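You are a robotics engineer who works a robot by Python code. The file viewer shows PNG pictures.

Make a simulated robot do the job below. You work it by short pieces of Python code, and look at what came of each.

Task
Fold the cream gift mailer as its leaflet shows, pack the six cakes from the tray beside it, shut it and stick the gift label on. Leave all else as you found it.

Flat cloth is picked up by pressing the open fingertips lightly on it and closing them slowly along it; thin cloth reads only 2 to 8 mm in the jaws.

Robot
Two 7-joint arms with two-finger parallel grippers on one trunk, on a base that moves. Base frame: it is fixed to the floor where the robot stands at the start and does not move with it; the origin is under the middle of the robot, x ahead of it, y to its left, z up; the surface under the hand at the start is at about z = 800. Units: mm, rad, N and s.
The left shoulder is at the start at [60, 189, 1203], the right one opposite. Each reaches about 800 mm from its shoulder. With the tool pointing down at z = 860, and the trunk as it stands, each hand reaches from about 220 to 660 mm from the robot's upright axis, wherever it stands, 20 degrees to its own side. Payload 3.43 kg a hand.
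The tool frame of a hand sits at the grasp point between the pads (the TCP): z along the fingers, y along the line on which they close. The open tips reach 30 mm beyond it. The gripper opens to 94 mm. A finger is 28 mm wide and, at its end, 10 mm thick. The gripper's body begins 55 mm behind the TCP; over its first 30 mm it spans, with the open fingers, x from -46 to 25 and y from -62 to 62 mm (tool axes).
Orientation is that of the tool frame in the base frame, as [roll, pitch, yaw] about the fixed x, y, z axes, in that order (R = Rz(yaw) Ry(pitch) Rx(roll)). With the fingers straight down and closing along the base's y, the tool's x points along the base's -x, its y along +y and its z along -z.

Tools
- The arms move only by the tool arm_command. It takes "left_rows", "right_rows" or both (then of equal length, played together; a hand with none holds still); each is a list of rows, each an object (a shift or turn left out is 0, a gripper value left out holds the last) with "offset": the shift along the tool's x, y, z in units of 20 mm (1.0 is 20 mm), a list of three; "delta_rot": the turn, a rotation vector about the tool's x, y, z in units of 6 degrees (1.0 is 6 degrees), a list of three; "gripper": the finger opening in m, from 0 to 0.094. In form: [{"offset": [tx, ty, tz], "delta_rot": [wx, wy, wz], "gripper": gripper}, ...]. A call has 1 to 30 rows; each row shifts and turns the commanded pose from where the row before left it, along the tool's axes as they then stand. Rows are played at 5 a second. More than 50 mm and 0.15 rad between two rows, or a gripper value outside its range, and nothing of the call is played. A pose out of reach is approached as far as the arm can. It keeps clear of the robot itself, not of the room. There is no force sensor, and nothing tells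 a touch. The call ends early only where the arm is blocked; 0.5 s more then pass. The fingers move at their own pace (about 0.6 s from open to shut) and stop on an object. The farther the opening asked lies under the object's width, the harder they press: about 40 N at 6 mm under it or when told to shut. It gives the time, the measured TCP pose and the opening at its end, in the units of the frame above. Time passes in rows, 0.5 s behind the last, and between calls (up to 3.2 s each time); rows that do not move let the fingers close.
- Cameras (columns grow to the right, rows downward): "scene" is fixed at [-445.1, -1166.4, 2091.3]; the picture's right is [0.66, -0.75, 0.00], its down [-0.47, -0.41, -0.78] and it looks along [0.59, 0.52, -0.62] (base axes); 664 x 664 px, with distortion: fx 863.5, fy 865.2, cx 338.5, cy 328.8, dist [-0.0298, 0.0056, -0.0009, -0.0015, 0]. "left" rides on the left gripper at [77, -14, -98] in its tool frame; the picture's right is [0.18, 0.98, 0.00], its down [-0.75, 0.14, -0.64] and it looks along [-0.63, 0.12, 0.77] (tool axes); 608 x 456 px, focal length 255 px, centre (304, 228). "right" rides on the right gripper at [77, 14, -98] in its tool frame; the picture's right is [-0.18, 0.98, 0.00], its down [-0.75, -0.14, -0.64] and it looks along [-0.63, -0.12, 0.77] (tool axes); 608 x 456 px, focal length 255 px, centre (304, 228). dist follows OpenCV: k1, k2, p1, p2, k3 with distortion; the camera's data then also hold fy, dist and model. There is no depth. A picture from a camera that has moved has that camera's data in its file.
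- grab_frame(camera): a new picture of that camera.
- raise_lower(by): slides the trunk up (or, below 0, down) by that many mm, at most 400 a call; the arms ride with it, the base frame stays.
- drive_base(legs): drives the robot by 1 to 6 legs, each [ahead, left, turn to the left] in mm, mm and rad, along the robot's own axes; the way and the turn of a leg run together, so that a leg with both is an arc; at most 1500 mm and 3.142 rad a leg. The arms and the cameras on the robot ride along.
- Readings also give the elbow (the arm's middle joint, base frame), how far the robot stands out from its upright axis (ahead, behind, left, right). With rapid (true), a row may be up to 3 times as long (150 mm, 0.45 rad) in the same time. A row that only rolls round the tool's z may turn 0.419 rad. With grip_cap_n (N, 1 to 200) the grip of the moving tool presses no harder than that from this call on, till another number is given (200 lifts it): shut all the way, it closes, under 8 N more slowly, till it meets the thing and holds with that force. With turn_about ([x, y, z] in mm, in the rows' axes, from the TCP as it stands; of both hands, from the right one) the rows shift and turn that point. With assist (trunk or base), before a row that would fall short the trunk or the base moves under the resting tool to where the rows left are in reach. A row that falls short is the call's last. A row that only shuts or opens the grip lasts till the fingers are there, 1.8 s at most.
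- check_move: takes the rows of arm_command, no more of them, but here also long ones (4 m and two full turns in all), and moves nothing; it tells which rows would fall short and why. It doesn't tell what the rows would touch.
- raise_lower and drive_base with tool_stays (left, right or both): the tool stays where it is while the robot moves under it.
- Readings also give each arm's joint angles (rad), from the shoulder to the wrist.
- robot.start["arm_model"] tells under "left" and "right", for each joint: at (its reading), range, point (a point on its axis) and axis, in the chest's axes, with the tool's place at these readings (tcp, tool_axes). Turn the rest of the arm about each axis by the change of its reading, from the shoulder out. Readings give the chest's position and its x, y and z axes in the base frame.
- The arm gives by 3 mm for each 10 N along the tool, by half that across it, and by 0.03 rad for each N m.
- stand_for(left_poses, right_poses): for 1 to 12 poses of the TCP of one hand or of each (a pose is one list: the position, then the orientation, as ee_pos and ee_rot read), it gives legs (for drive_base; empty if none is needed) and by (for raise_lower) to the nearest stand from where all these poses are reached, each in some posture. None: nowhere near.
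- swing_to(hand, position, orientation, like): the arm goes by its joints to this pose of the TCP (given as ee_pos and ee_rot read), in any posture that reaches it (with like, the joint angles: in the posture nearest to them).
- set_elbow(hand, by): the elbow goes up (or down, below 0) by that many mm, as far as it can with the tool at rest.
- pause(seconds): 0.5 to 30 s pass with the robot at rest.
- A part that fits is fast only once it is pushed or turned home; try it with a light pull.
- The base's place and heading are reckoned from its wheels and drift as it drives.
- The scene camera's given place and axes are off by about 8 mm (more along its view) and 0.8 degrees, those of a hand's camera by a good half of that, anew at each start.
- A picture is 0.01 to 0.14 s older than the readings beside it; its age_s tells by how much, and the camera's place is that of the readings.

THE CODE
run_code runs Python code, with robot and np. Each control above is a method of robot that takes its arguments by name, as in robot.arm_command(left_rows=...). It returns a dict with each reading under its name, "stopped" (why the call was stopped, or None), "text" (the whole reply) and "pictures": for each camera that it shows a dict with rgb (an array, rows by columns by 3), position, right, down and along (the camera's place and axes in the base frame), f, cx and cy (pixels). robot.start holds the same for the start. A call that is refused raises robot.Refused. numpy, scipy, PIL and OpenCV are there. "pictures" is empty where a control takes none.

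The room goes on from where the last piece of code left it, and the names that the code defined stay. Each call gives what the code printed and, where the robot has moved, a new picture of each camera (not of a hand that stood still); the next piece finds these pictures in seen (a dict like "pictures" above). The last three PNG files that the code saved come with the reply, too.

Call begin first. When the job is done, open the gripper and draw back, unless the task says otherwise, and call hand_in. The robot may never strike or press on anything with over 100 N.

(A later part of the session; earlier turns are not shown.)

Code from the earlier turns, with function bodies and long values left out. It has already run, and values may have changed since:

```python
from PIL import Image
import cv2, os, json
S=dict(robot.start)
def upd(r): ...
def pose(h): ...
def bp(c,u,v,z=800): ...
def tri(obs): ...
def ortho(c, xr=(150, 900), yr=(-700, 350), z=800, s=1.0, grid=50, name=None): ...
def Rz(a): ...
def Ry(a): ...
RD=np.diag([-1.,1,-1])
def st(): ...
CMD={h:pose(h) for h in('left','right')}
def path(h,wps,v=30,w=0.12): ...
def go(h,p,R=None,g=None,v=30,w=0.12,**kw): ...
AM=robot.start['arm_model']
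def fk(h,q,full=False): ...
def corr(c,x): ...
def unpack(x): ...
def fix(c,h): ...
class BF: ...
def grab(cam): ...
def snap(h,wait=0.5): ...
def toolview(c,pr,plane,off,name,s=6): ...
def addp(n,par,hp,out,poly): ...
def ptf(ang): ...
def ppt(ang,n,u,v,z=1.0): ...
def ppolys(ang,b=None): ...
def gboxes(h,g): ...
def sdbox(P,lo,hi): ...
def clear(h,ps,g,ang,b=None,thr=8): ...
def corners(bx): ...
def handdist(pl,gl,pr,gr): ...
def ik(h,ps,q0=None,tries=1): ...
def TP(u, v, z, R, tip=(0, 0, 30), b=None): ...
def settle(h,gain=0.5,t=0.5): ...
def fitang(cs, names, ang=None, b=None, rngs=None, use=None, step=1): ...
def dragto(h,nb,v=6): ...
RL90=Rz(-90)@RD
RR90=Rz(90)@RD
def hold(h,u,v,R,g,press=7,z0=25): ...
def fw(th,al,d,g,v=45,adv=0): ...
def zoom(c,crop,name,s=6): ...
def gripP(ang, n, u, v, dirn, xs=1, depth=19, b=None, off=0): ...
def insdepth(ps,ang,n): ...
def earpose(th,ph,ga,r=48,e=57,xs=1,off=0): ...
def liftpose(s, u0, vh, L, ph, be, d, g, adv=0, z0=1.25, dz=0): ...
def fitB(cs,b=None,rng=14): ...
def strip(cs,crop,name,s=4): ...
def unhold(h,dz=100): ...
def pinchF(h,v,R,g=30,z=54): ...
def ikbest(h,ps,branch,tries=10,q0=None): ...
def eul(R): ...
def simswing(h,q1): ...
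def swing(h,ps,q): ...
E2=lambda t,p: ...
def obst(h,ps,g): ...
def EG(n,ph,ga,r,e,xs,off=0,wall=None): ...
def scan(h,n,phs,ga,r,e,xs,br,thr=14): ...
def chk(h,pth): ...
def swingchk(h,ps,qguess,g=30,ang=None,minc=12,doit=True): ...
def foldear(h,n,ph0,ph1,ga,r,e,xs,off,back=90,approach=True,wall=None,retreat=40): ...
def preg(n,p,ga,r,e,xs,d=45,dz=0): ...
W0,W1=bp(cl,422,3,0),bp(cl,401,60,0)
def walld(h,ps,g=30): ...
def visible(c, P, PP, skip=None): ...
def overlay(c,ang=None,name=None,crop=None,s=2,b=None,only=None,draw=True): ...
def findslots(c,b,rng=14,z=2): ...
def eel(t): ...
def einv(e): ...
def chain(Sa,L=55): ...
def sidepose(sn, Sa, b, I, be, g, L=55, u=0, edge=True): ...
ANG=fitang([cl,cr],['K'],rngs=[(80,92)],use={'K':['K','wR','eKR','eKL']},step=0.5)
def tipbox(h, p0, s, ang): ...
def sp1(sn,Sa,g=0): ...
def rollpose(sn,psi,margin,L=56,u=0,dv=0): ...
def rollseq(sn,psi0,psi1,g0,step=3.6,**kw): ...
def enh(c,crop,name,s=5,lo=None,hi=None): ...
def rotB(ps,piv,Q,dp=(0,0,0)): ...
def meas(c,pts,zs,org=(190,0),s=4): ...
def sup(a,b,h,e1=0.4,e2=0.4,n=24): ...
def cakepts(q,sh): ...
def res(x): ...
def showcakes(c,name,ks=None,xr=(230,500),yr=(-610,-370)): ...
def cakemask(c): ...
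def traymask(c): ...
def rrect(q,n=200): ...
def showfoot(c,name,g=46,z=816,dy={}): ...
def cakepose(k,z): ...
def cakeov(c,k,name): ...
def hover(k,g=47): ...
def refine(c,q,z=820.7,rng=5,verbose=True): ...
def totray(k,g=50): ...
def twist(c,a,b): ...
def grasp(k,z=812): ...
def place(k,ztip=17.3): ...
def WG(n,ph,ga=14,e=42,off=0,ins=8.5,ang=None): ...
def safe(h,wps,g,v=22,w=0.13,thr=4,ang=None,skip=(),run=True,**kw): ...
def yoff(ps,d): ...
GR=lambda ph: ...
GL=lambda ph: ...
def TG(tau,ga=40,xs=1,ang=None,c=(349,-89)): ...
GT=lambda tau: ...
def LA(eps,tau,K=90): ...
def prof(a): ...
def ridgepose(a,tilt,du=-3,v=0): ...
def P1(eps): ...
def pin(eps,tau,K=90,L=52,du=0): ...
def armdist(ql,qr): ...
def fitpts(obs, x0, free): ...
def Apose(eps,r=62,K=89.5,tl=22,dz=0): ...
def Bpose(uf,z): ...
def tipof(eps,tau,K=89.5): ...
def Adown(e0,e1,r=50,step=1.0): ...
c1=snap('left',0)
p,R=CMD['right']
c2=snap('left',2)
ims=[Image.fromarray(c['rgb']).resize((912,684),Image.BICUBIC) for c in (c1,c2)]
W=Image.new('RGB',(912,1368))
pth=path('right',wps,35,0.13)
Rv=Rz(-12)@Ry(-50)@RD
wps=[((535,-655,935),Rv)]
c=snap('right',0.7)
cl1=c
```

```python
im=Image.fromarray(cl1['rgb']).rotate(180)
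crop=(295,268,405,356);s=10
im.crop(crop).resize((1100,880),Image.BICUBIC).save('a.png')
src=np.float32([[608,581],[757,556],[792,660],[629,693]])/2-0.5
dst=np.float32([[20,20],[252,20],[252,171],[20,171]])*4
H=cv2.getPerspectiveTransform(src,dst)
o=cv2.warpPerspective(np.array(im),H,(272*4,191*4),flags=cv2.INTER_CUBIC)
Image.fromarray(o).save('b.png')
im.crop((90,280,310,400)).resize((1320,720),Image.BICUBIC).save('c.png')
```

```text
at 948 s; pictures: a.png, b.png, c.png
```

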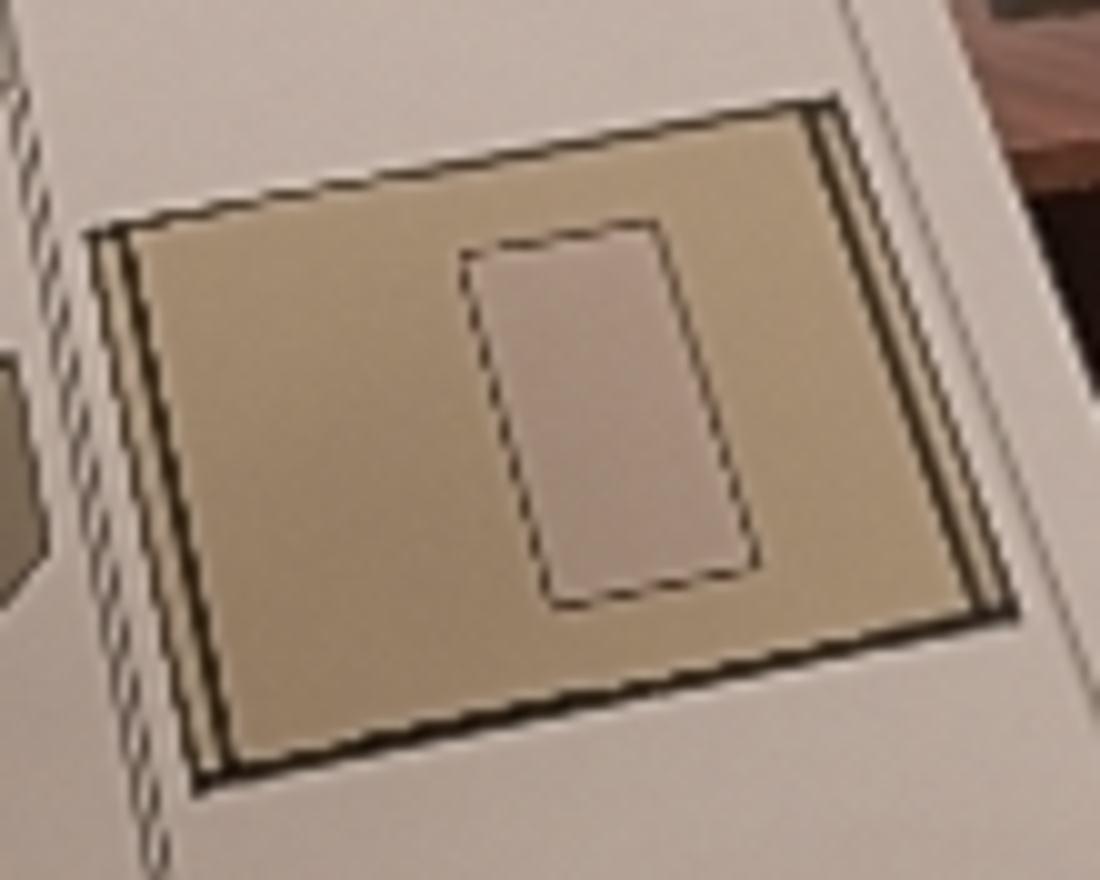

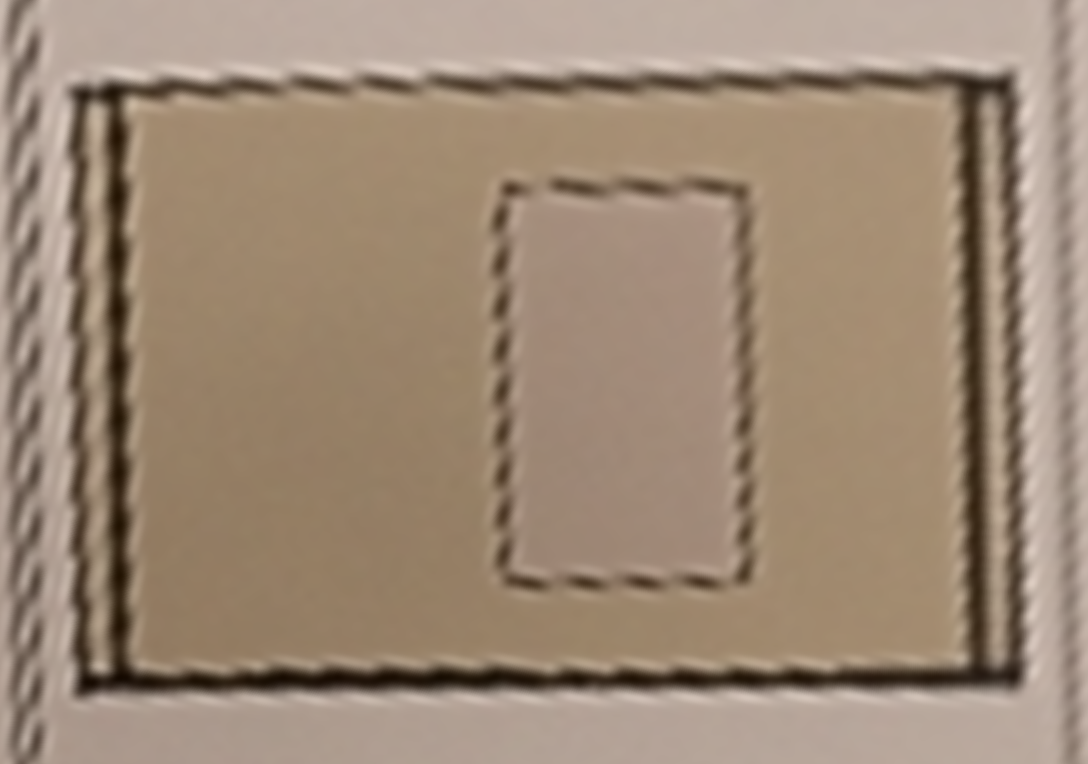

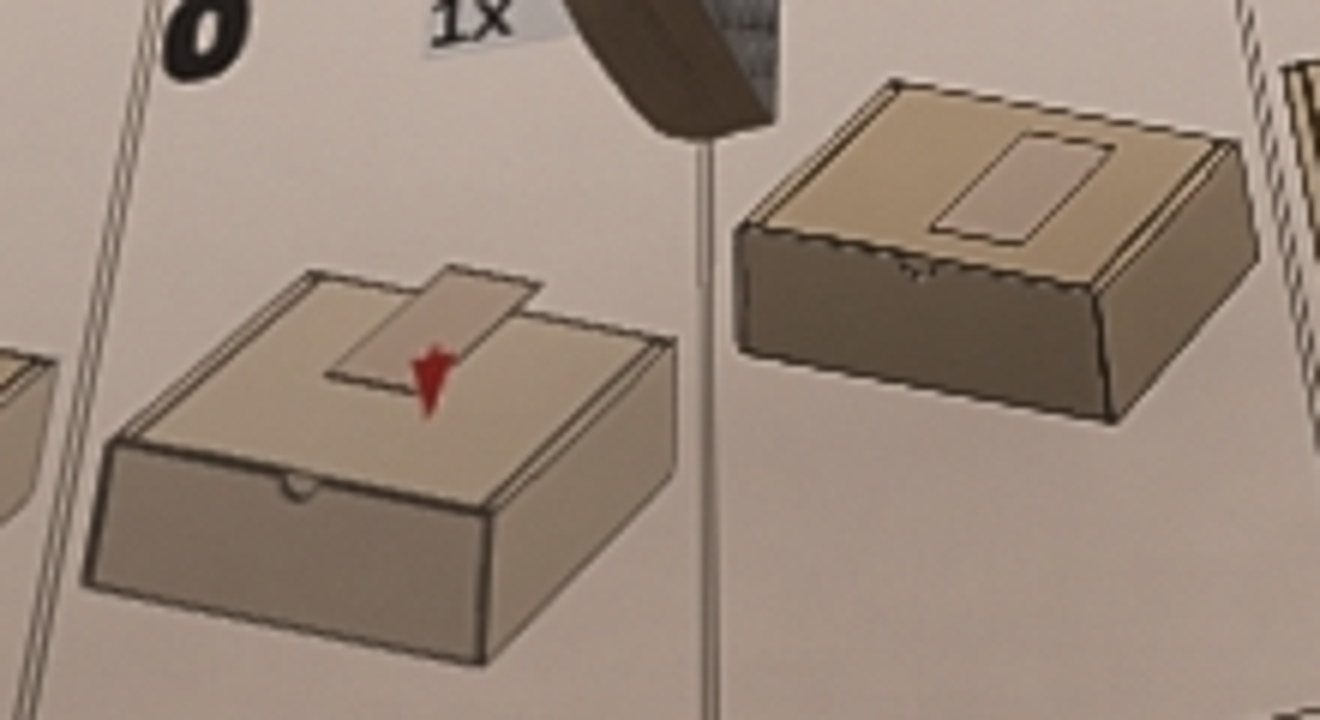

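```python
safe('right',[((440,-560,980),Rz(-15)@Ry(-25)@RD),((370,-380,1000),RD)],70,v=35)
Rv=Rz(0)@Ry(-25)@RD
wps=[((430,110,1010),RD@Rz(0) if False else None),((520,160,1020),RD),((640,170,990),Rv)]
pth=path('left',wps,30,0.14);chk('left',pth[:30])
print(len(pth))
safe('left',wps,90,v=30,w=0.14)
la1=snap('left',1)
Image.fromarray(la1['rgb']).rotate(180).resize((1216,912),Image.BICUBIC).save('a.png')
```

```text
right at [ 370.5 -381.7 1000.5] err [ 0.5 -1.7  0.5] [-0.1 -0.5  0. ] w 70.2
every row is in reach
23
left at [642.7 169.1 987.4] err [ 2.7 -0.9 -2.6] [-0.2  0.4  0.1] w 90.2
at 956 s; pictures: scene, right, left, a.png
```

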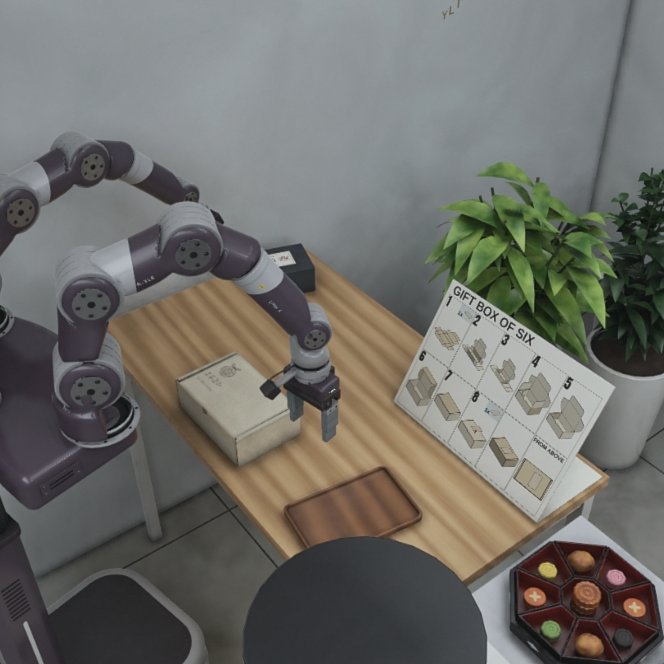

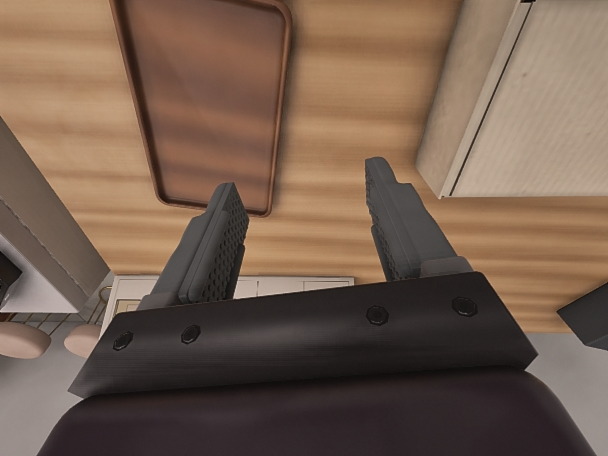

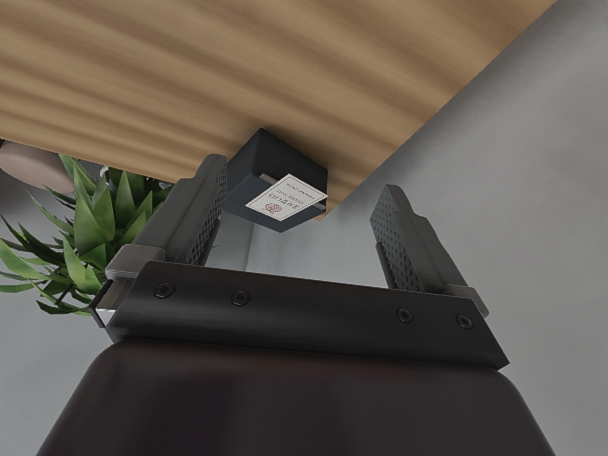

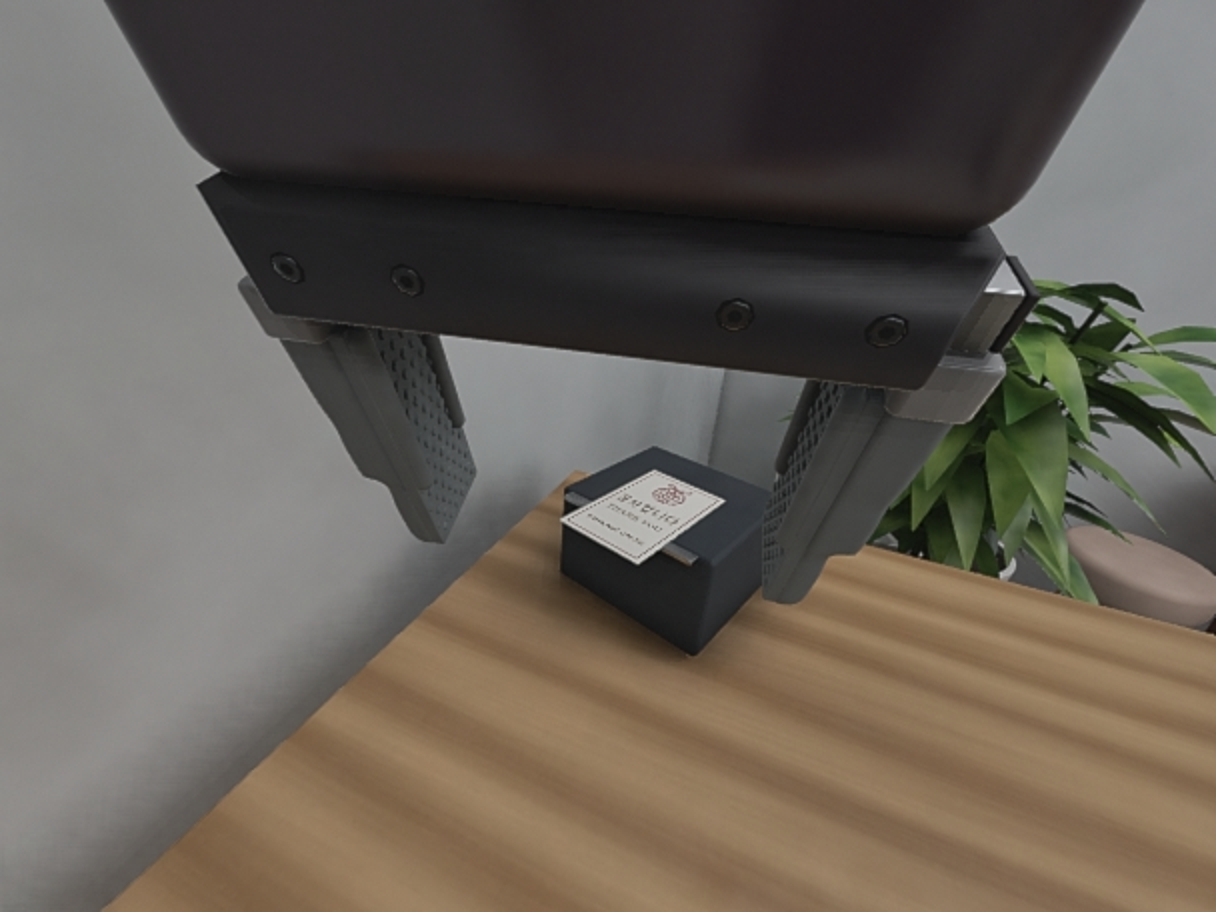

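```python
zoom(la1,(215,120,345,245),'a.png',8)
Rv=Rz(-30)@Ry(-35)@RD
wps=[((690,235,955),Rv)]
pth=path('left',wps,25,0.13);chk('left',pth)
print(walld('left',pth[-1],90))
safe('left',wps,90,v=25,w=0.13)
la2=snap('left',1.5)
Image.fromarray(la2['rgb']).resize((1216,912),Image.BICUBIC).save('b.png')
print(S['left_elbow'],S['left_joint angles'])
```

```text
every row is in reach
(31, 'wrist')
left at [691.3 233.6 954.1] err [ 1.3 -1.4 -0.9] [-0.2  0.3 -0. ] w 90.2
[353.8, 249.5, 1255.3] [0.195, 1.065, 0.438, 0.7, 0.749, 0.592, -1.278]
at 960 s; pictures: scene, left, a.png, b.png
```

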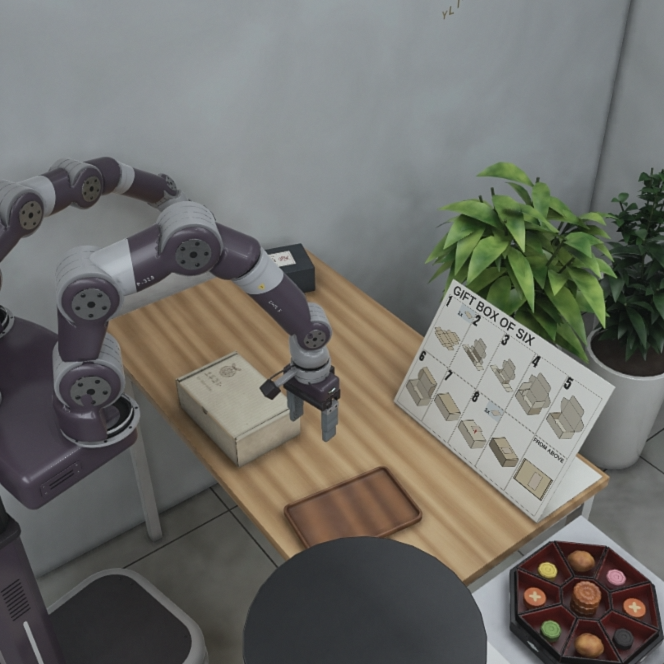

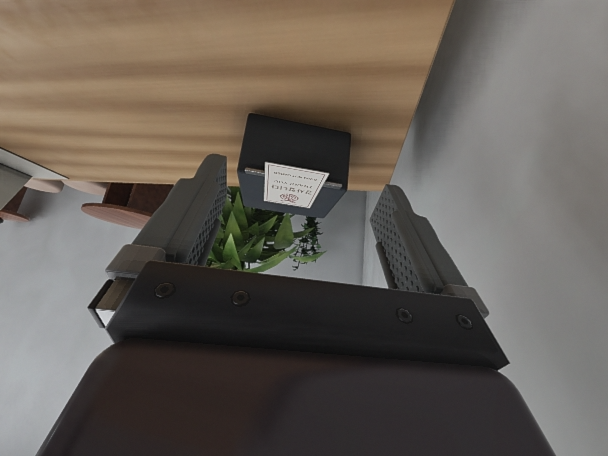

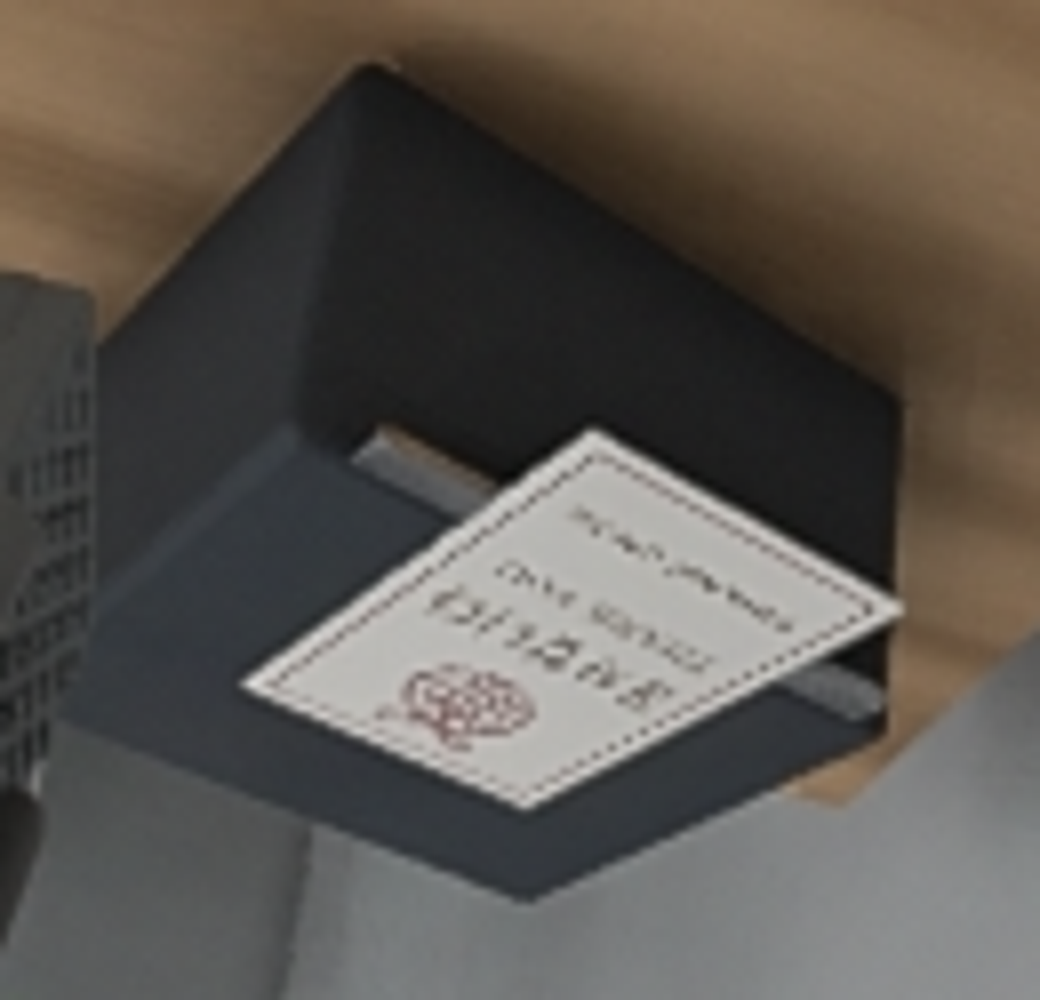

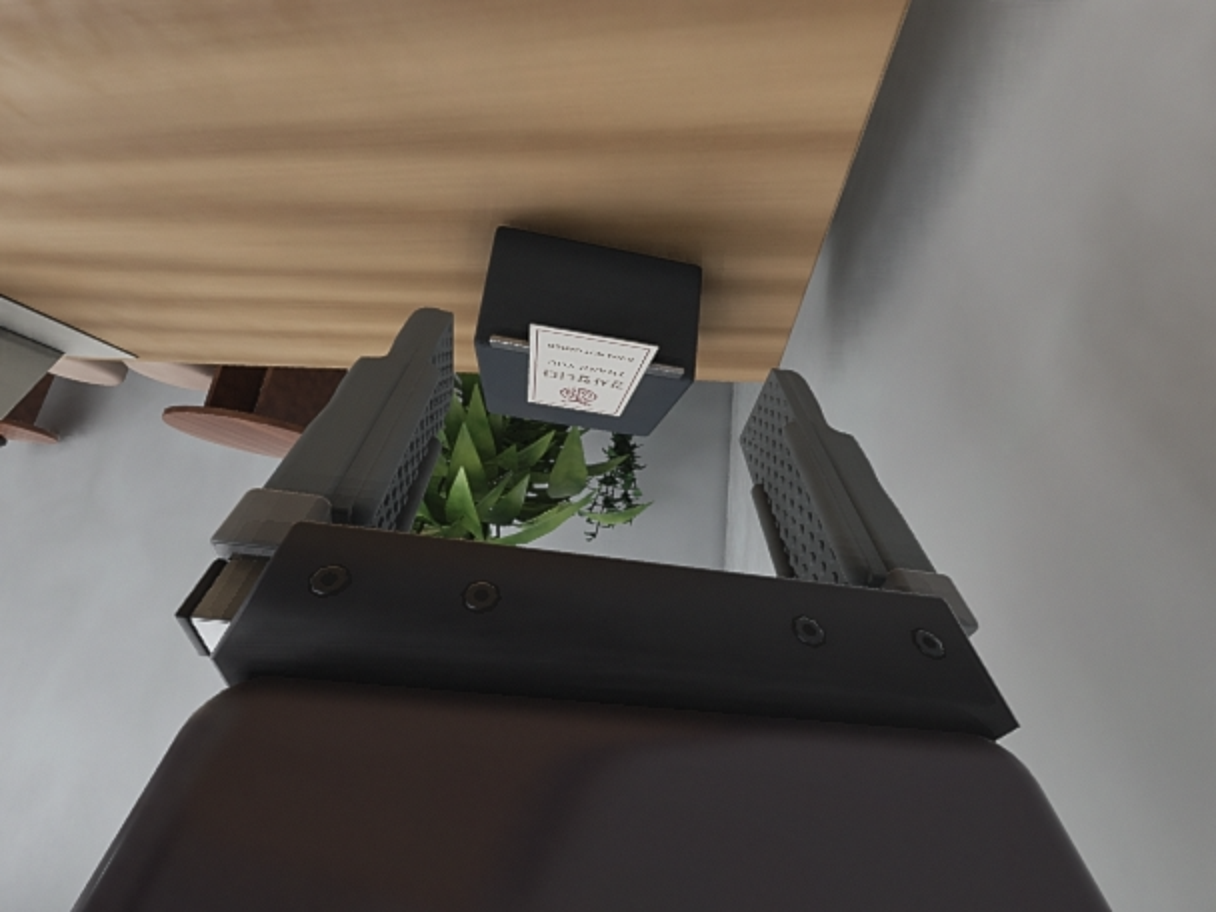

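```python
zoom(la2,(230,105,360,230),'a.png',8)
def z1(x,y): return (215+x/8-0.5,120+y/8-0.5)
def z2(x,y): return (x/2-0.5,y/2-0.5)
pts={'FR':(z1(592,428),z2(529,323)),'FL':(z1(906,607),z2(659,346)),'BL':(z1(526,811),z2(620,416)),'BR':(z1(238,684),z2(527,401)),
     'hFRb':(z1(368,60),z2(498,226)),'hFLb':(z1(903,403),z2(702,266)),'hBLt':(z1(530,903),z2(647,436)),'barR':(z1(382,424),z2(491,335))}
LP={}
for k,(a,b) in pts.items():
    p,r=tri([(la1,*a),(la2,*b)]);LP[k]=p;print(k,np.round(p,1),r)
print(np.linalg.norm(LP['FR']-LP['FL']),np.linalg.norm(LP['FR']-LP['BR']),np.linalg.norm(LP['BL']-LP['FL']))
print(bp(la1,*pts['hFRb'][0]),bp(la2,*pts['hFRb'][1]),bp(la1,*pts['hFLb'][0]),bp(la2,*pts['hFLb'][1]))
print(W1)
```

```text
FR [753.8 160.8 874.3] [array([-0. ,  0.3]), array([-0.1, -0.4])]
FL [786.4 213.4 873. ] [array([0. , 0.4]), array([-0.1, -0.5])]
BL [873.1 162.6 874.1] [array([0. , 0.3]), array([-0.1, -0.3])]
BR [840.3 110.1 874.6] [array([0. , 0.4]), array([-0.1, -0.4])]
hFRb [769.2 119.5 800.4] [array([-0. ,  0.2]), array([-0. , -0.2])]
hFLb [829.6 221.3 798.7] [array([-0. ,  0.2]), array([-0. , -0.2])]
hBLt [918.9 167.4 872.5] [array([0. , 0.3]), array([-0.1, -0.3])]
barR [764.8 132.2 871.5] [array([-0. ,  0.4]), array([-0.1, -0.4])]
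61.884767414166205 100.31969528165489 100.50578393042274
[769.23  119.499 800.   ] [769.935 119.073 800.   ] [827.596 220.816 800.   ] [828.315 221.637 800.   ]
[424.359 415.437   0.   ]
at 960 s; pictures: a.png
```

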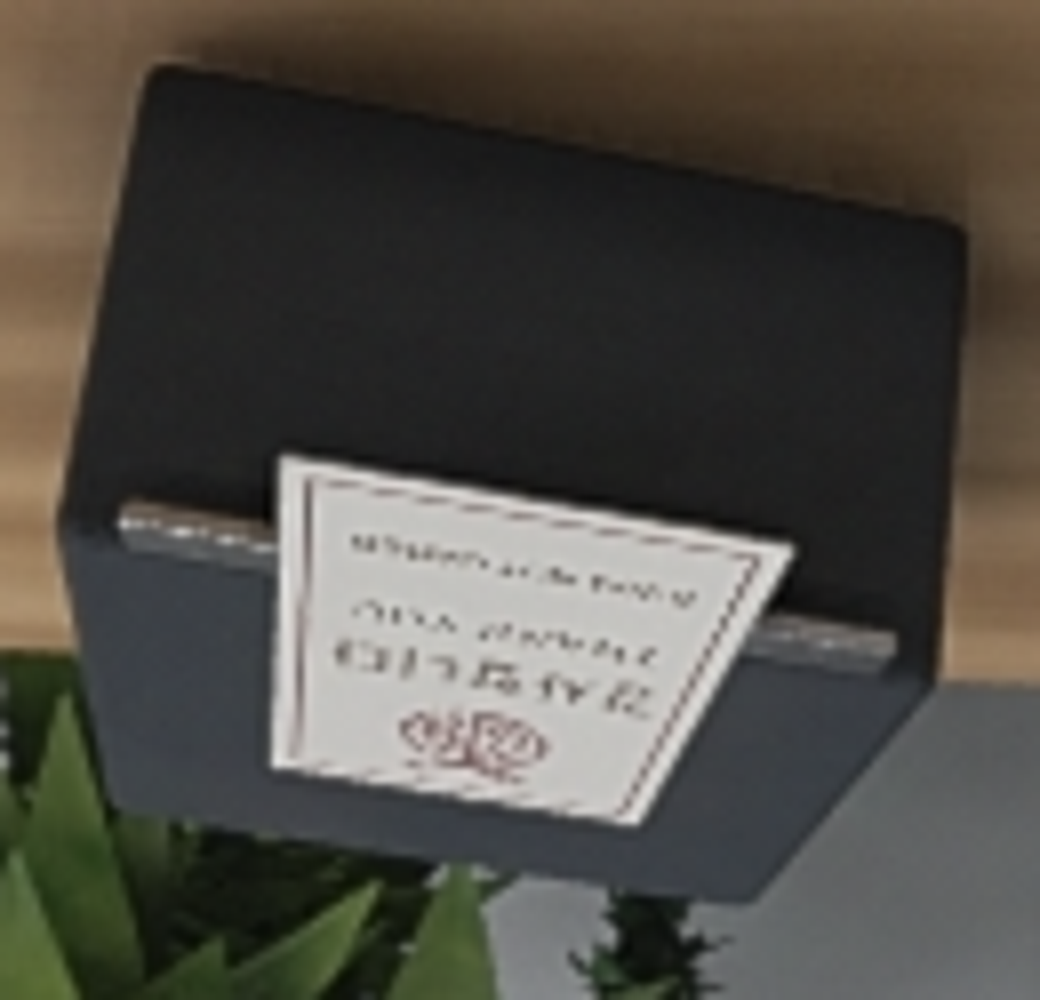

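```python
print(np.round(RR90),np.round(RL90))
print(np.round(np.array(AM['left']['range']),2))
print(gboxes('left',30))
LF=(LP['FR']+LP['FL'])/2;LF[2]=874;LYAW=-30.6
def RH(yaw,dn=0): return Rz(yaw)@Ry(-90+dn)@RR90
print(np.round(RH(0),2))
def pickpose(yaw,depth,dz=0,back=0):
    a=Rz(LYAW)[:,0];R=RH(yaw)
    tip=LF+a*depth+[0,0,dz]-R[:,2]*back
    return tip-30*R[:,2],R
q0=np.array(S['left_joint angles'])
for yaw in (-30,-20,-15,-10,0):
    ps=pickpose(yaw,16)
    er,q=ik('left',ps,q0)
    p,R,pts=fk('left',q,True)
    print(yaw,round(er,1),np.round(q,2),walld('left',ps,30),walld('left',pickpose(yaw,16,0,50),30),clear('left',ps,30,ANG,thr=40),np.round(pts[3]),np.round(pts[5]))
```

```text
[[-0. -1.  0.]
 [-1.  0.  0.]
 [ 0.  0. -1.]] [[-0.  1.  0.]
 [ 1.  0.  0.]
 [ 0.  0. -1.]]
[[-2.25  2.25]
 [-0.31  2.71]
 [-0.45  1.66]
 [ 0.03  2.57]
 [-2.86  2.86]
 [-2.01  0.96]
 [-3.    3.  ]]
{'tip+': ((-14, 15.0, 2), (14, 25.0, 30)), 'tip-': ((-14, -25.0, 2), (14, -15.0, 30)), 'fin+': ((-14, 15.0, -55), (14, 30.0, 2)), 'fin-': ((-14, -30.0, -55), (14, -15.0, 2)), 'body': ((-28, -49, -112), (25, 49, -53)), 'blk': ((-46, -18, -105), (-28, 18, -55)), 'cam': ((60, -38, -135), (108, 10, -85)), 'stalk': ((20, -15, -150), (80, 15, -115)), 'wrist': ((-40, -40, -245), (40, 40, -112))}
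[[-0. -0.  1.]
 [-1.  0.  0.]
 [-0. -1. -0.]]
-30 22.4 [ 0.19  2.11 -0.21  0.34  2.21  0.87 -0.89] (35, 'wrist') (19, 'wrist') {'table': (25.0, 'body')} [ 331.  241. 1034.] [561. 285. 893.]
-20 6.9 [ 0.13  2.14 -0.21  0.34  2.46  0.81 -1.07] (80, 'wrist') (73, 'wrist') {'table': (25.0, 'body')} [ 330.  226. 1027.] [557. 257. 880.]
-15 1.1 [ 0.1   2.15 -0.21  0.34  2.61  0.78 -1.18] (104, 'wrist') (101, 'wrist') {'table': (25.0, 'body')} [ 329.  217. 1024.] [556. 240. 875.]
-10 0.0 [ 0.06  1.98  0.07  0.27  2.8   0.78 -1.33] (117, 'blk') (118, 'blk') {'table': (25.0, 'body')} [ 332.  206. 1034.] [552. 220. 874.]
0 23.3 [ 0.04  2.43 -0.42  0.06  2.83  0.48 -1.3 ] (133, 'blk') (143, 'blk') {'table': (25.0, 'body')} [295. 198. 982.] [549. 207. 883.]
at 960 s; pictures: none, as the robot has not moved
```

```python
def RH(yaw,dn=0,side=RR90): return Rz(yaw)@Ry(-90+dn)@side
def sh(ps,d): return ps[0]+np.array(d,float),ps[1]
for dzt in (100,180):
  for yaw in (-25,-18):
    for nm,side in (('R',RR90),('L',RL90)):
        p,_=pickpose(yaw,16);R=RH(yaw,0,side)
        for br in (1,-1):
            er,q=ikbest('left',sh((p,R),(0,0,dzt)),br,tries=8)
            if q is not None and er<3:
                pts=fk('left',q,True)[2]
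                print(dzt,yaw,nm,br,round(er,1),np.round(q,2),walld('left',(p,R),30),np.round(pts[3]-[0,0,dzt]))
```

```text
100 -25 R 1 0.0 [ 0.17  1.45  0.46  0.42  2.35  0.93 -1.02] (57, 'wrist') [ 353.  240. 1034.]
100 -25 R -1 0.0 [ 0.17  1.6  -0.03  0.87 -0.74 -1.02  2.01] (57, 'wrist') [ 374.  244. 1060.]
100 -25 L 1 0.0 [0.17 1.45 0.46 0.42 2.35 0.93 2.12] (17, 'cam') [ 353.  240. 1034.]
100 -25 L -1 0.0 [ 0.17  1.56  0.07  0.81 -0.74 -1.01 -1.12] (17, 'cam') [ 372.  244. 1058.]
100 -18 R 1 0.0 [ 0.12  1.35  0.62  0.39  2.56  0.88 -1.17] (90, 'wrist') [ 347.  225. 1042.]
100 -18 R -1 0.0 [ 0.12  1.36  0.5   0.56 -0.56 -0.93  1.93] (90, 'wrist') [ 357.  226. 1054.]
100 -18 L 1 0.0 [0.12 1.37 0.49 0.56 2.58 0.93 1.93] (35, 'cam') [ 357.  226. 1054.]
100 -18 L -1 0.0 [ 0.12  1.37  0.47  0.59 -0.55 -0.94 -1.22] (35, 'cam') [ 359.  227. 1056.]
180 -25 R 1 0.0 [ 0.17  1.11  0.9   0.14  2.23  0.81 -0.85] (57, 'wrist') [329. 236. 992.]
180 -25 R -1 0.0 [ 0.17  1.24  0.23  0.95 -0.75 -1.    2.04] (57, 'wrist') [ 369.  243. 1054.]
180 -25 L 1 0.0 [0.17 1.12 0.58 0.62 2.35 0.93 2.12] (17, 'cam') [ 353.  241. 1034.]
180 -25 L -1 0.0 [ 0.17  1.14  0.5   0.71 -0.78 -0.95 -1.05] (17, 'cam') [ 357.  241. 1040.]
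180 -18 R 1 0.0 [ 0.12  1.08  0.54  0.8   2.58  0.93 -1.21] (90, 'wrist') [ 356.  226. 1053.]
180 -18 R -1 0.0 [ 0.12  1.12  0.42  0.9  -0.55 -0.95  1.91] (90, 'wrist') [ 362.  227. 1060.]
180 -18 L 1 0.0 [0.12 1.08 0.52 0.82 2.58 0.93 1.93] (35, 'cam') [ 357.  226. 1054.]
180 -18 L -1 0.0 [ 0.12  1.1   0.46  0.87 -0.55 -0.94 -1.22] (35, 'cam') [ 360.  227. 1057.]
at 960 s; pictures: none, as the robot has not moved
```

```python
print(S['right_joint angles'],S["right joints allow a turn about the tool's z of"])
wps=[((330,-430,1080),Rz(-70)@RD),((300,-470,1080),Rz(-135)@RD)]
pth=path('right',wps,30,0.14);chk('right',pth)
```

```text
[0.562, 0.18, 0.845, 1.524, 0.01, 0.59, -0.572] [3.491, -2.443]
every row is in reach
at 960 s; pictures: scene
```

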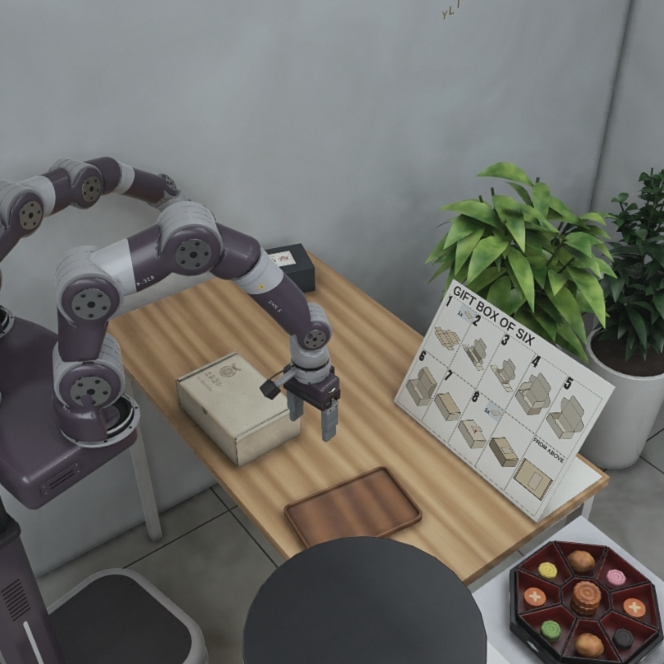

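```python
wps=[((330,-430,1060),Rz(-70)@RD),((300,-450,1060),Rz(-160)@RD)]
chk('right',path('right',wps,30,0.14))
safe('right',wps,94,v=30,w=0.14)
cb=snap('right',0.5)
Image.fromarray(cb['rgb']).rotate(180).resize((1216,912),Image.BICUBIC).save('a.png')
ortho(cb,(-1200,600),(-1500,700),z=0,s=0.5,grid=200,name='b.png')
```

```text
every row is in reach
right at [ 297.4 -448.7 1061.7] err [-2.6  1.3  1.7] [ 0.1  0.1 -0.1] w 94.1
at 965 s; pictures: scene, right, a.png, b.png
```

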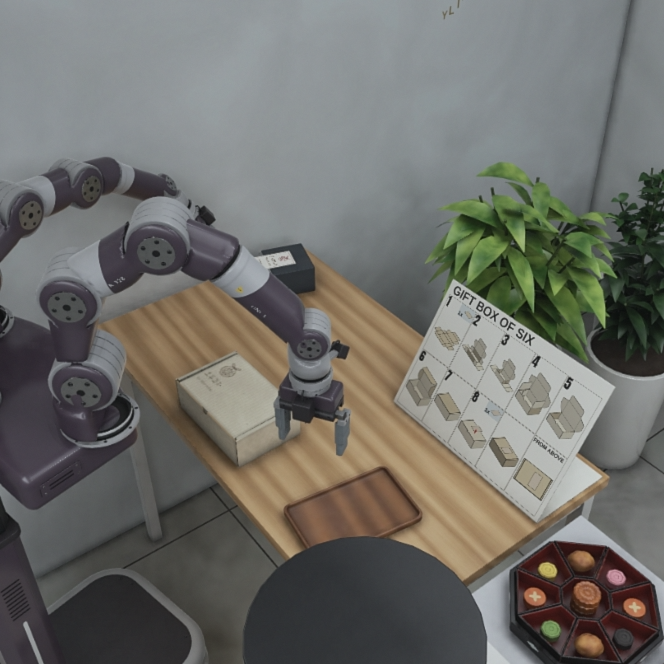

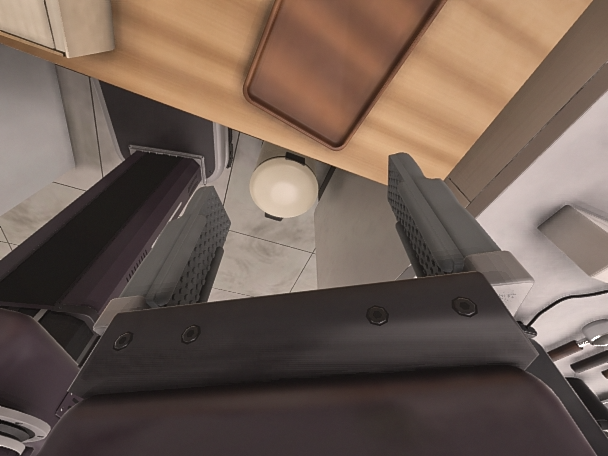

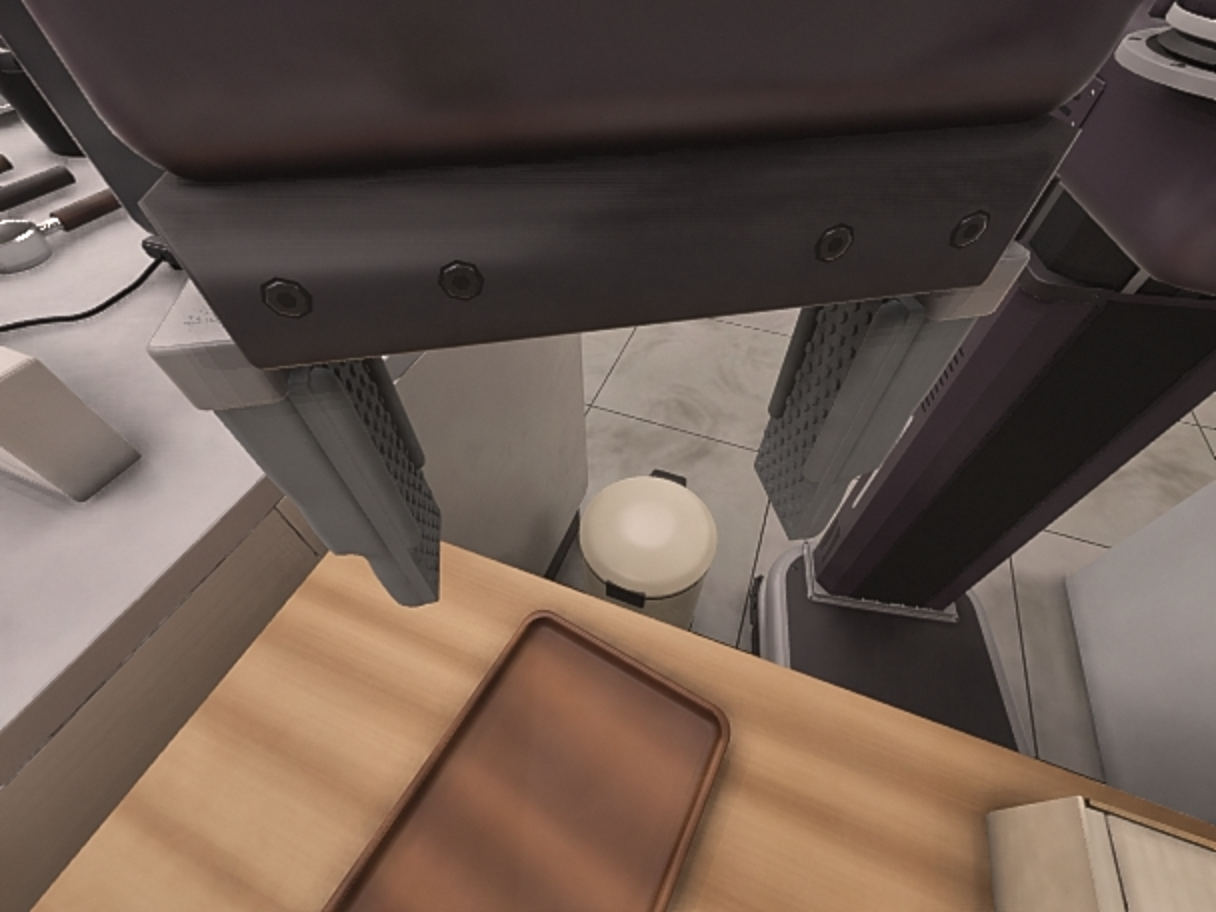

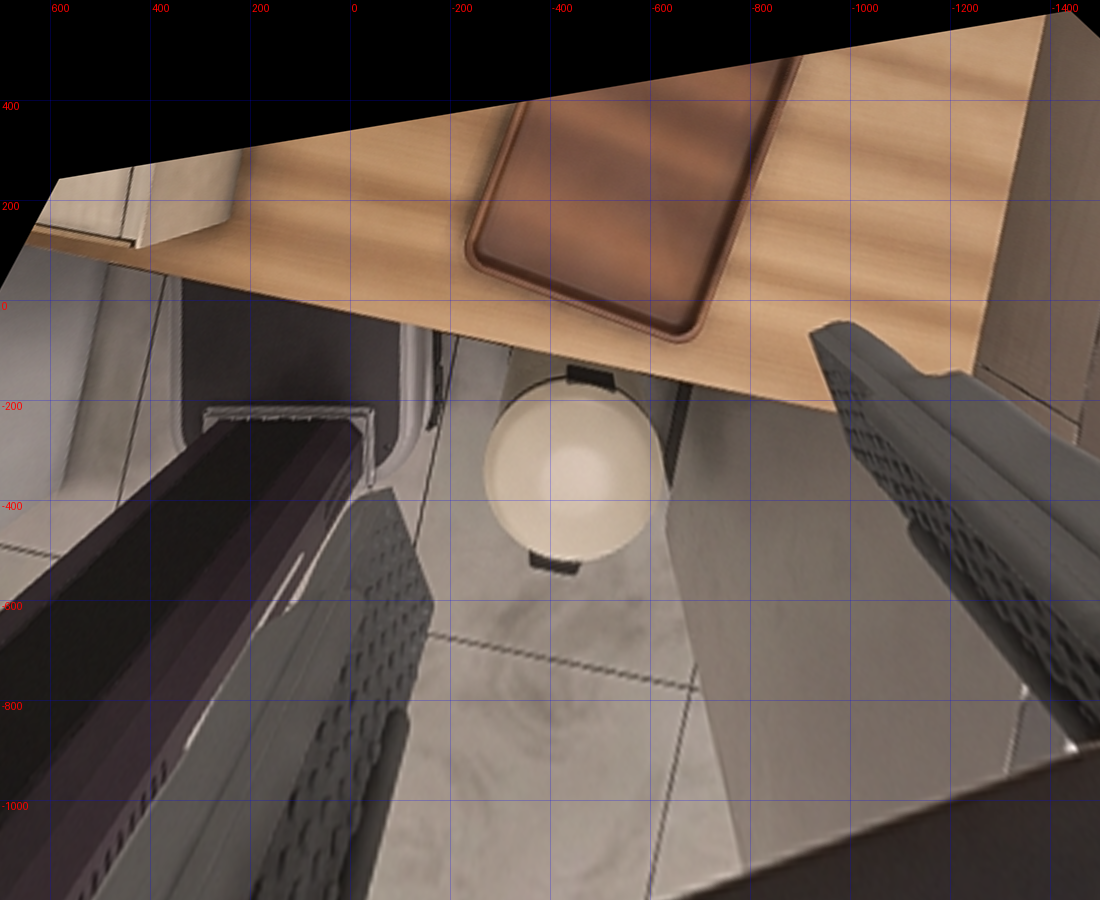

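```python
safe('right',[((330,-430,1080),Rz(-70)@RD),((400,-400,1110),RD)],70,v=30,w=0.14)
safe('left',[((650,170,990),Rz(-15)@Ry(-45)@RD)],30,v=25,w=0.13)
r=upd(robot.raise_lower(by=-150,tool_stays='left'))
print(r['text'])
upd(robot.pause(seconds=0.5))
CMD['left']=pose('left');CMD['right']=pose('right')
print(CMD)
pre=pickpose(-20,16,70,90)
for br in (1,-1):
    er,q=ikbest('left',pre,br);print(br,er,np.round(q,2))
simswing('left',q)
```

```text
right at [ 397.4 -399.9 1111.6] err [-2.6  0.1  1.6] [-0.1  0.  -0.2] w 69.9
left at [651.2 167.5 989.5] err [ 1.2 -2.5 -0.5] [-0.1  0.2  0. ] w 30.2
t: 975.0
left_ee_pos: [649.8, 168.5, 989.8]
left_ee_rot: [-3.139, 0.783, 2.883]
left_gripper_width: 30.2
left_joint angles: [0.038, 0.438, 1.0, 0.888, 1.326, 0.218, -1.534]
left_elbow: [289.4, 195.8, 1296.9]
right_ee_pos: [400.0, -399.9, 1059.8]
right_ee_rot: [-3.14, 0.0, 3.136]
right_gripper_width: 69.9
right_joint angles: [0.559, 0.141, 0.686, 1.414, -0.002, 0.899, -0.552]
right_elbow: [196.2, -276.0, 1407.5]
right hand out of reach, approached as far as the arm can: row 1
trunk travel left (down, up): [-739.0, 251.0]
robot x, y, heading: [1.5, -1.6, -0.006]
stands out: [687.0, 230.0, 256.0, 451.0]
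chest position: [2.3, -0.8, 1167.5]
chest axes: [[1.0, 0.0, -0.0018], [0.0, 1.0, 0.0005], [0.0018, -0.0005, 1.0]]
{'left': (array([649.8, 168.4, 989.8]), array([[-0.685,  0.257,  0.681],
       [ 0.181,  0.966, -0.183],
       [-0.705, -0.002, -0.709]])), 'right': (array([ 400. , -399.9, 1059.8]), array([[-1.   ,  0.006, -0.   ],
       [ 0.006,  1.   , -0.002],
       [ 0.   , -0.002, -1.   ]]))}
1 7.435414583821868 [ 0.23  0.95  1.38  0.06  2.41  0.93 -1.1 ]
-1 0.0002290343605897963 [ 0.24  1.12  0.58  1.06 -0.62 -1.25  1.79]
[671. 162. 972.] [ 511.  206. 1138.] [ 514.  205. 1007.]
[672. 220. 942.] [ 513.  217. 1115.] [511. 217. 984.]
[679. 269. 930.] [ 513.  229. 1091.] [520. 228. 960.]
[691. 304. 929.] [ 512.  240. 1067.] [539. 236. 939.]
[706. 319. 935.] [ 508.  251. 1042.] [562. 237. 924.]
[720. 314. 943.] [ 504.  262. 1018.] [580. 227. 917.]
[727. 290. 947.] [497. 272. 993.] [585. 208. 919.]
[721. 254. 947.] [489. 281. 969.] [570. 187. 929.]
[699. 210. 944.] [478. 290. 944.] [537. 173. 944.]
at 976 s; pictures: scene, right, left
```

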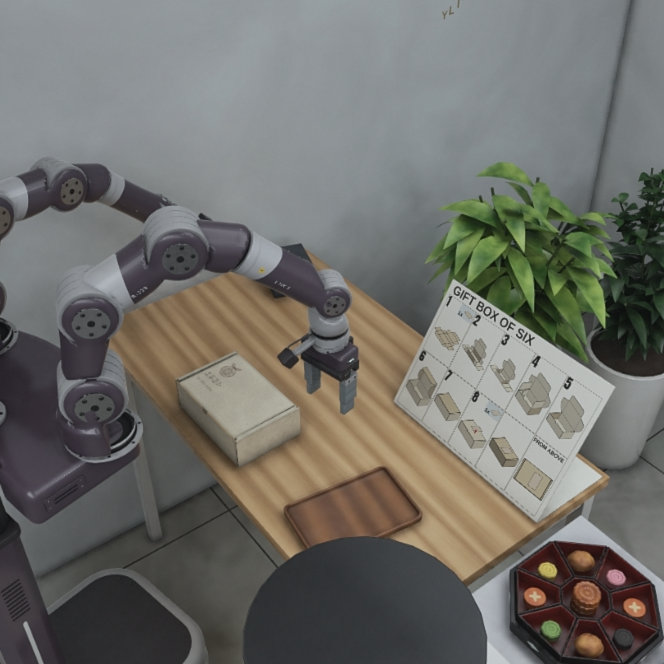

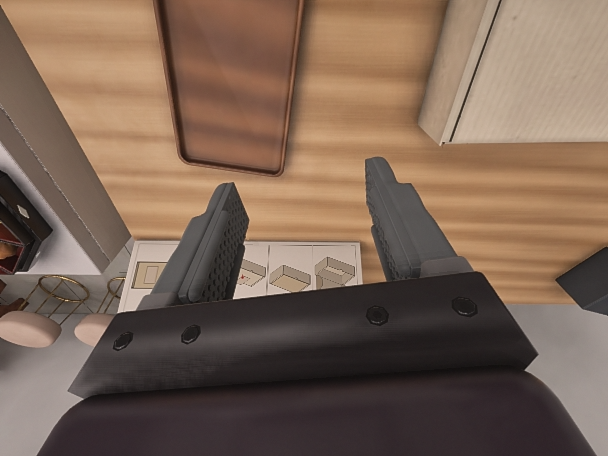

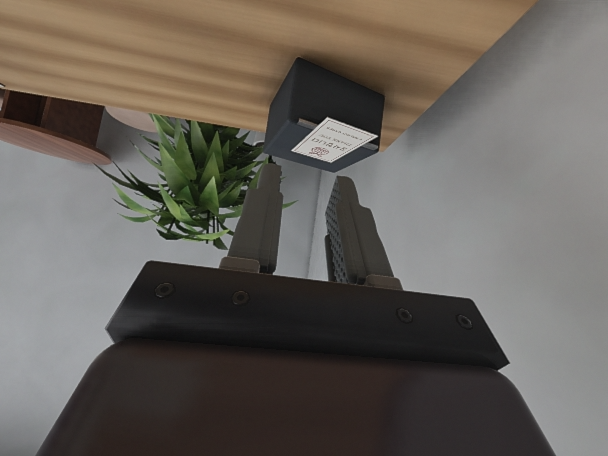

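```python
def simpath(h,pth,step=2):
    q=np.array(S[h+'_joint angles'])
    for i,ps in enumerate(pth):
        er,q=ik(h,ps,q)
        if i%step==0 or i==len(pth)-1: print(i,round(er,1),np.round(q,2),walld(h,ps,30))
    return q
wps=[((650,130,1010),Rz(-6)@Ry(-45)@RD),((690,126,1040),Rz(-6)@Ry(-85)@RD),((690,126,1040),RH(-6,5))]
pth=path('left',wps,25,0.14);print(len(pth));q=simpath('left',pth);chk('left',pth)
```

```text
19
0 0.0 [-0.03  0.43  0.95  0.96  1.36  0.11 -1.46] (168, 'body')
2 0.0 [-0.1   0.28  1.37  0.57  1.41  0.01 -1.42] (188, 'body')
4 0.0 [-0.1   0.31  1.52  0.42 -0.02 -0.32  0.02] (188, 'body')
6 0.0 [-0.1   0.47  1.52  0.3  -0.01 -0.64  0.01] (188, 'body')
8 0.0 [-0.1   0.47  1.52  0.31 -0.01 -0.64  0.27] (182, 'body')
10 0.0 [-0.1   0.47  1.52  0.31 -0.01 -0.64  0.53] (180, 'body')
12 0.0 [-0.1   0.47  1.52  0.31 -0.01 -0.64  0.8 ] (183, 'body')
14 0.0 [-0.1   0.47  1.52  0.31 -0.01 -0.64  1.06] (188, 'blk')
16 0.0 [-0.1   0.47  1.52  0.31 -0.01 -0.64  1.32] (188, 'blk')
18 0.0 [-0.1   0.47  1.52  0.31 -0.01 -0.64  1.58] (191, 'blk')
every row is in reach
at 976 s; pictures: scene
```

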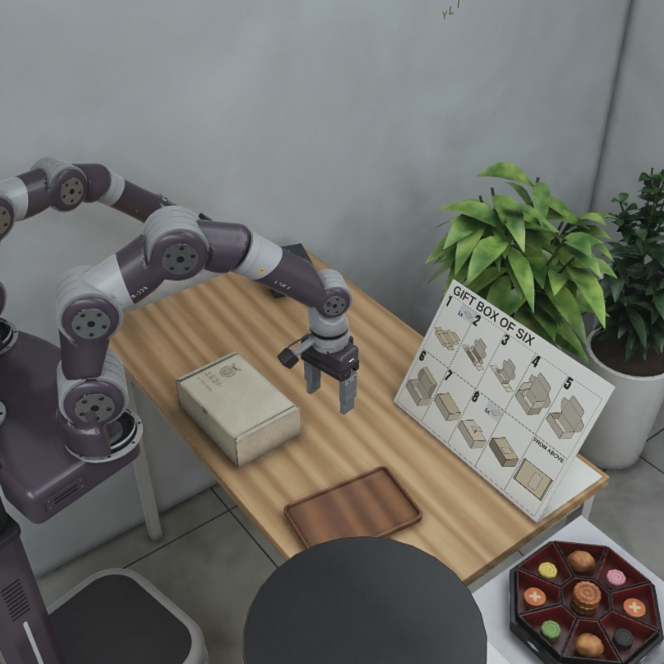

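```python
safe('left',[((650,130,1020),Rz(-6)@Ry(-48)@RD)],30,v=20)
print(S['left_joint angles'])
tg=(np.array([690,126,1060.]),RH(-6,5))
er,q=ik('left',tg,np.array([-0.1,0.4,1.1,0.8,0,-0.7,1.58]));print(er,q)
simswing('left',q)
```

```text
left at [ 651.6  130.3 1021.3] err [1.6 0.3 1.3] [-0.2  0.2 -0.2] w 30.2
[-0.094, 0.337, 1.033, 0.932, 1.426, 0.014, -1.433]
2.2559301645840402e-06 [-0.096  0.472  1.167  0.807 -0.012 -0.789  1.578]
[ 672.  128. 1003.] [ 498.  147. 1160.] [ 509.  145. 1030.]
[675. 150. 995.] [ 498.  147. 1150.] [ 511.  137. 1020.]
[681. 168. 994.] [ 497.  147. 1139.] [ 520.  127. 1012.]
[689. 180. 999.] [ 496.  147. 1129.] [ 535.  117. 1008.]
[ 699.  186. 1009.] [ 495.  147. 1119.] [ 553.  106. 1009.]
[ 709.  182. 1021.] [ 493.  147. 1108.] [ 569.   92. 1017.]
[ 716.  170. 1034.] [ 491.  147. 1098.] [ 579.   77. 1030.]
[ 721.  150. 1047.] [ 489.  147. 1088.] [ 580.   61. 1049.]
[ 720.  123. 1057.] [ 487.  147. 1078.] [ 572.   48. 1070.]
at 977 s; pictures: scene, left
```

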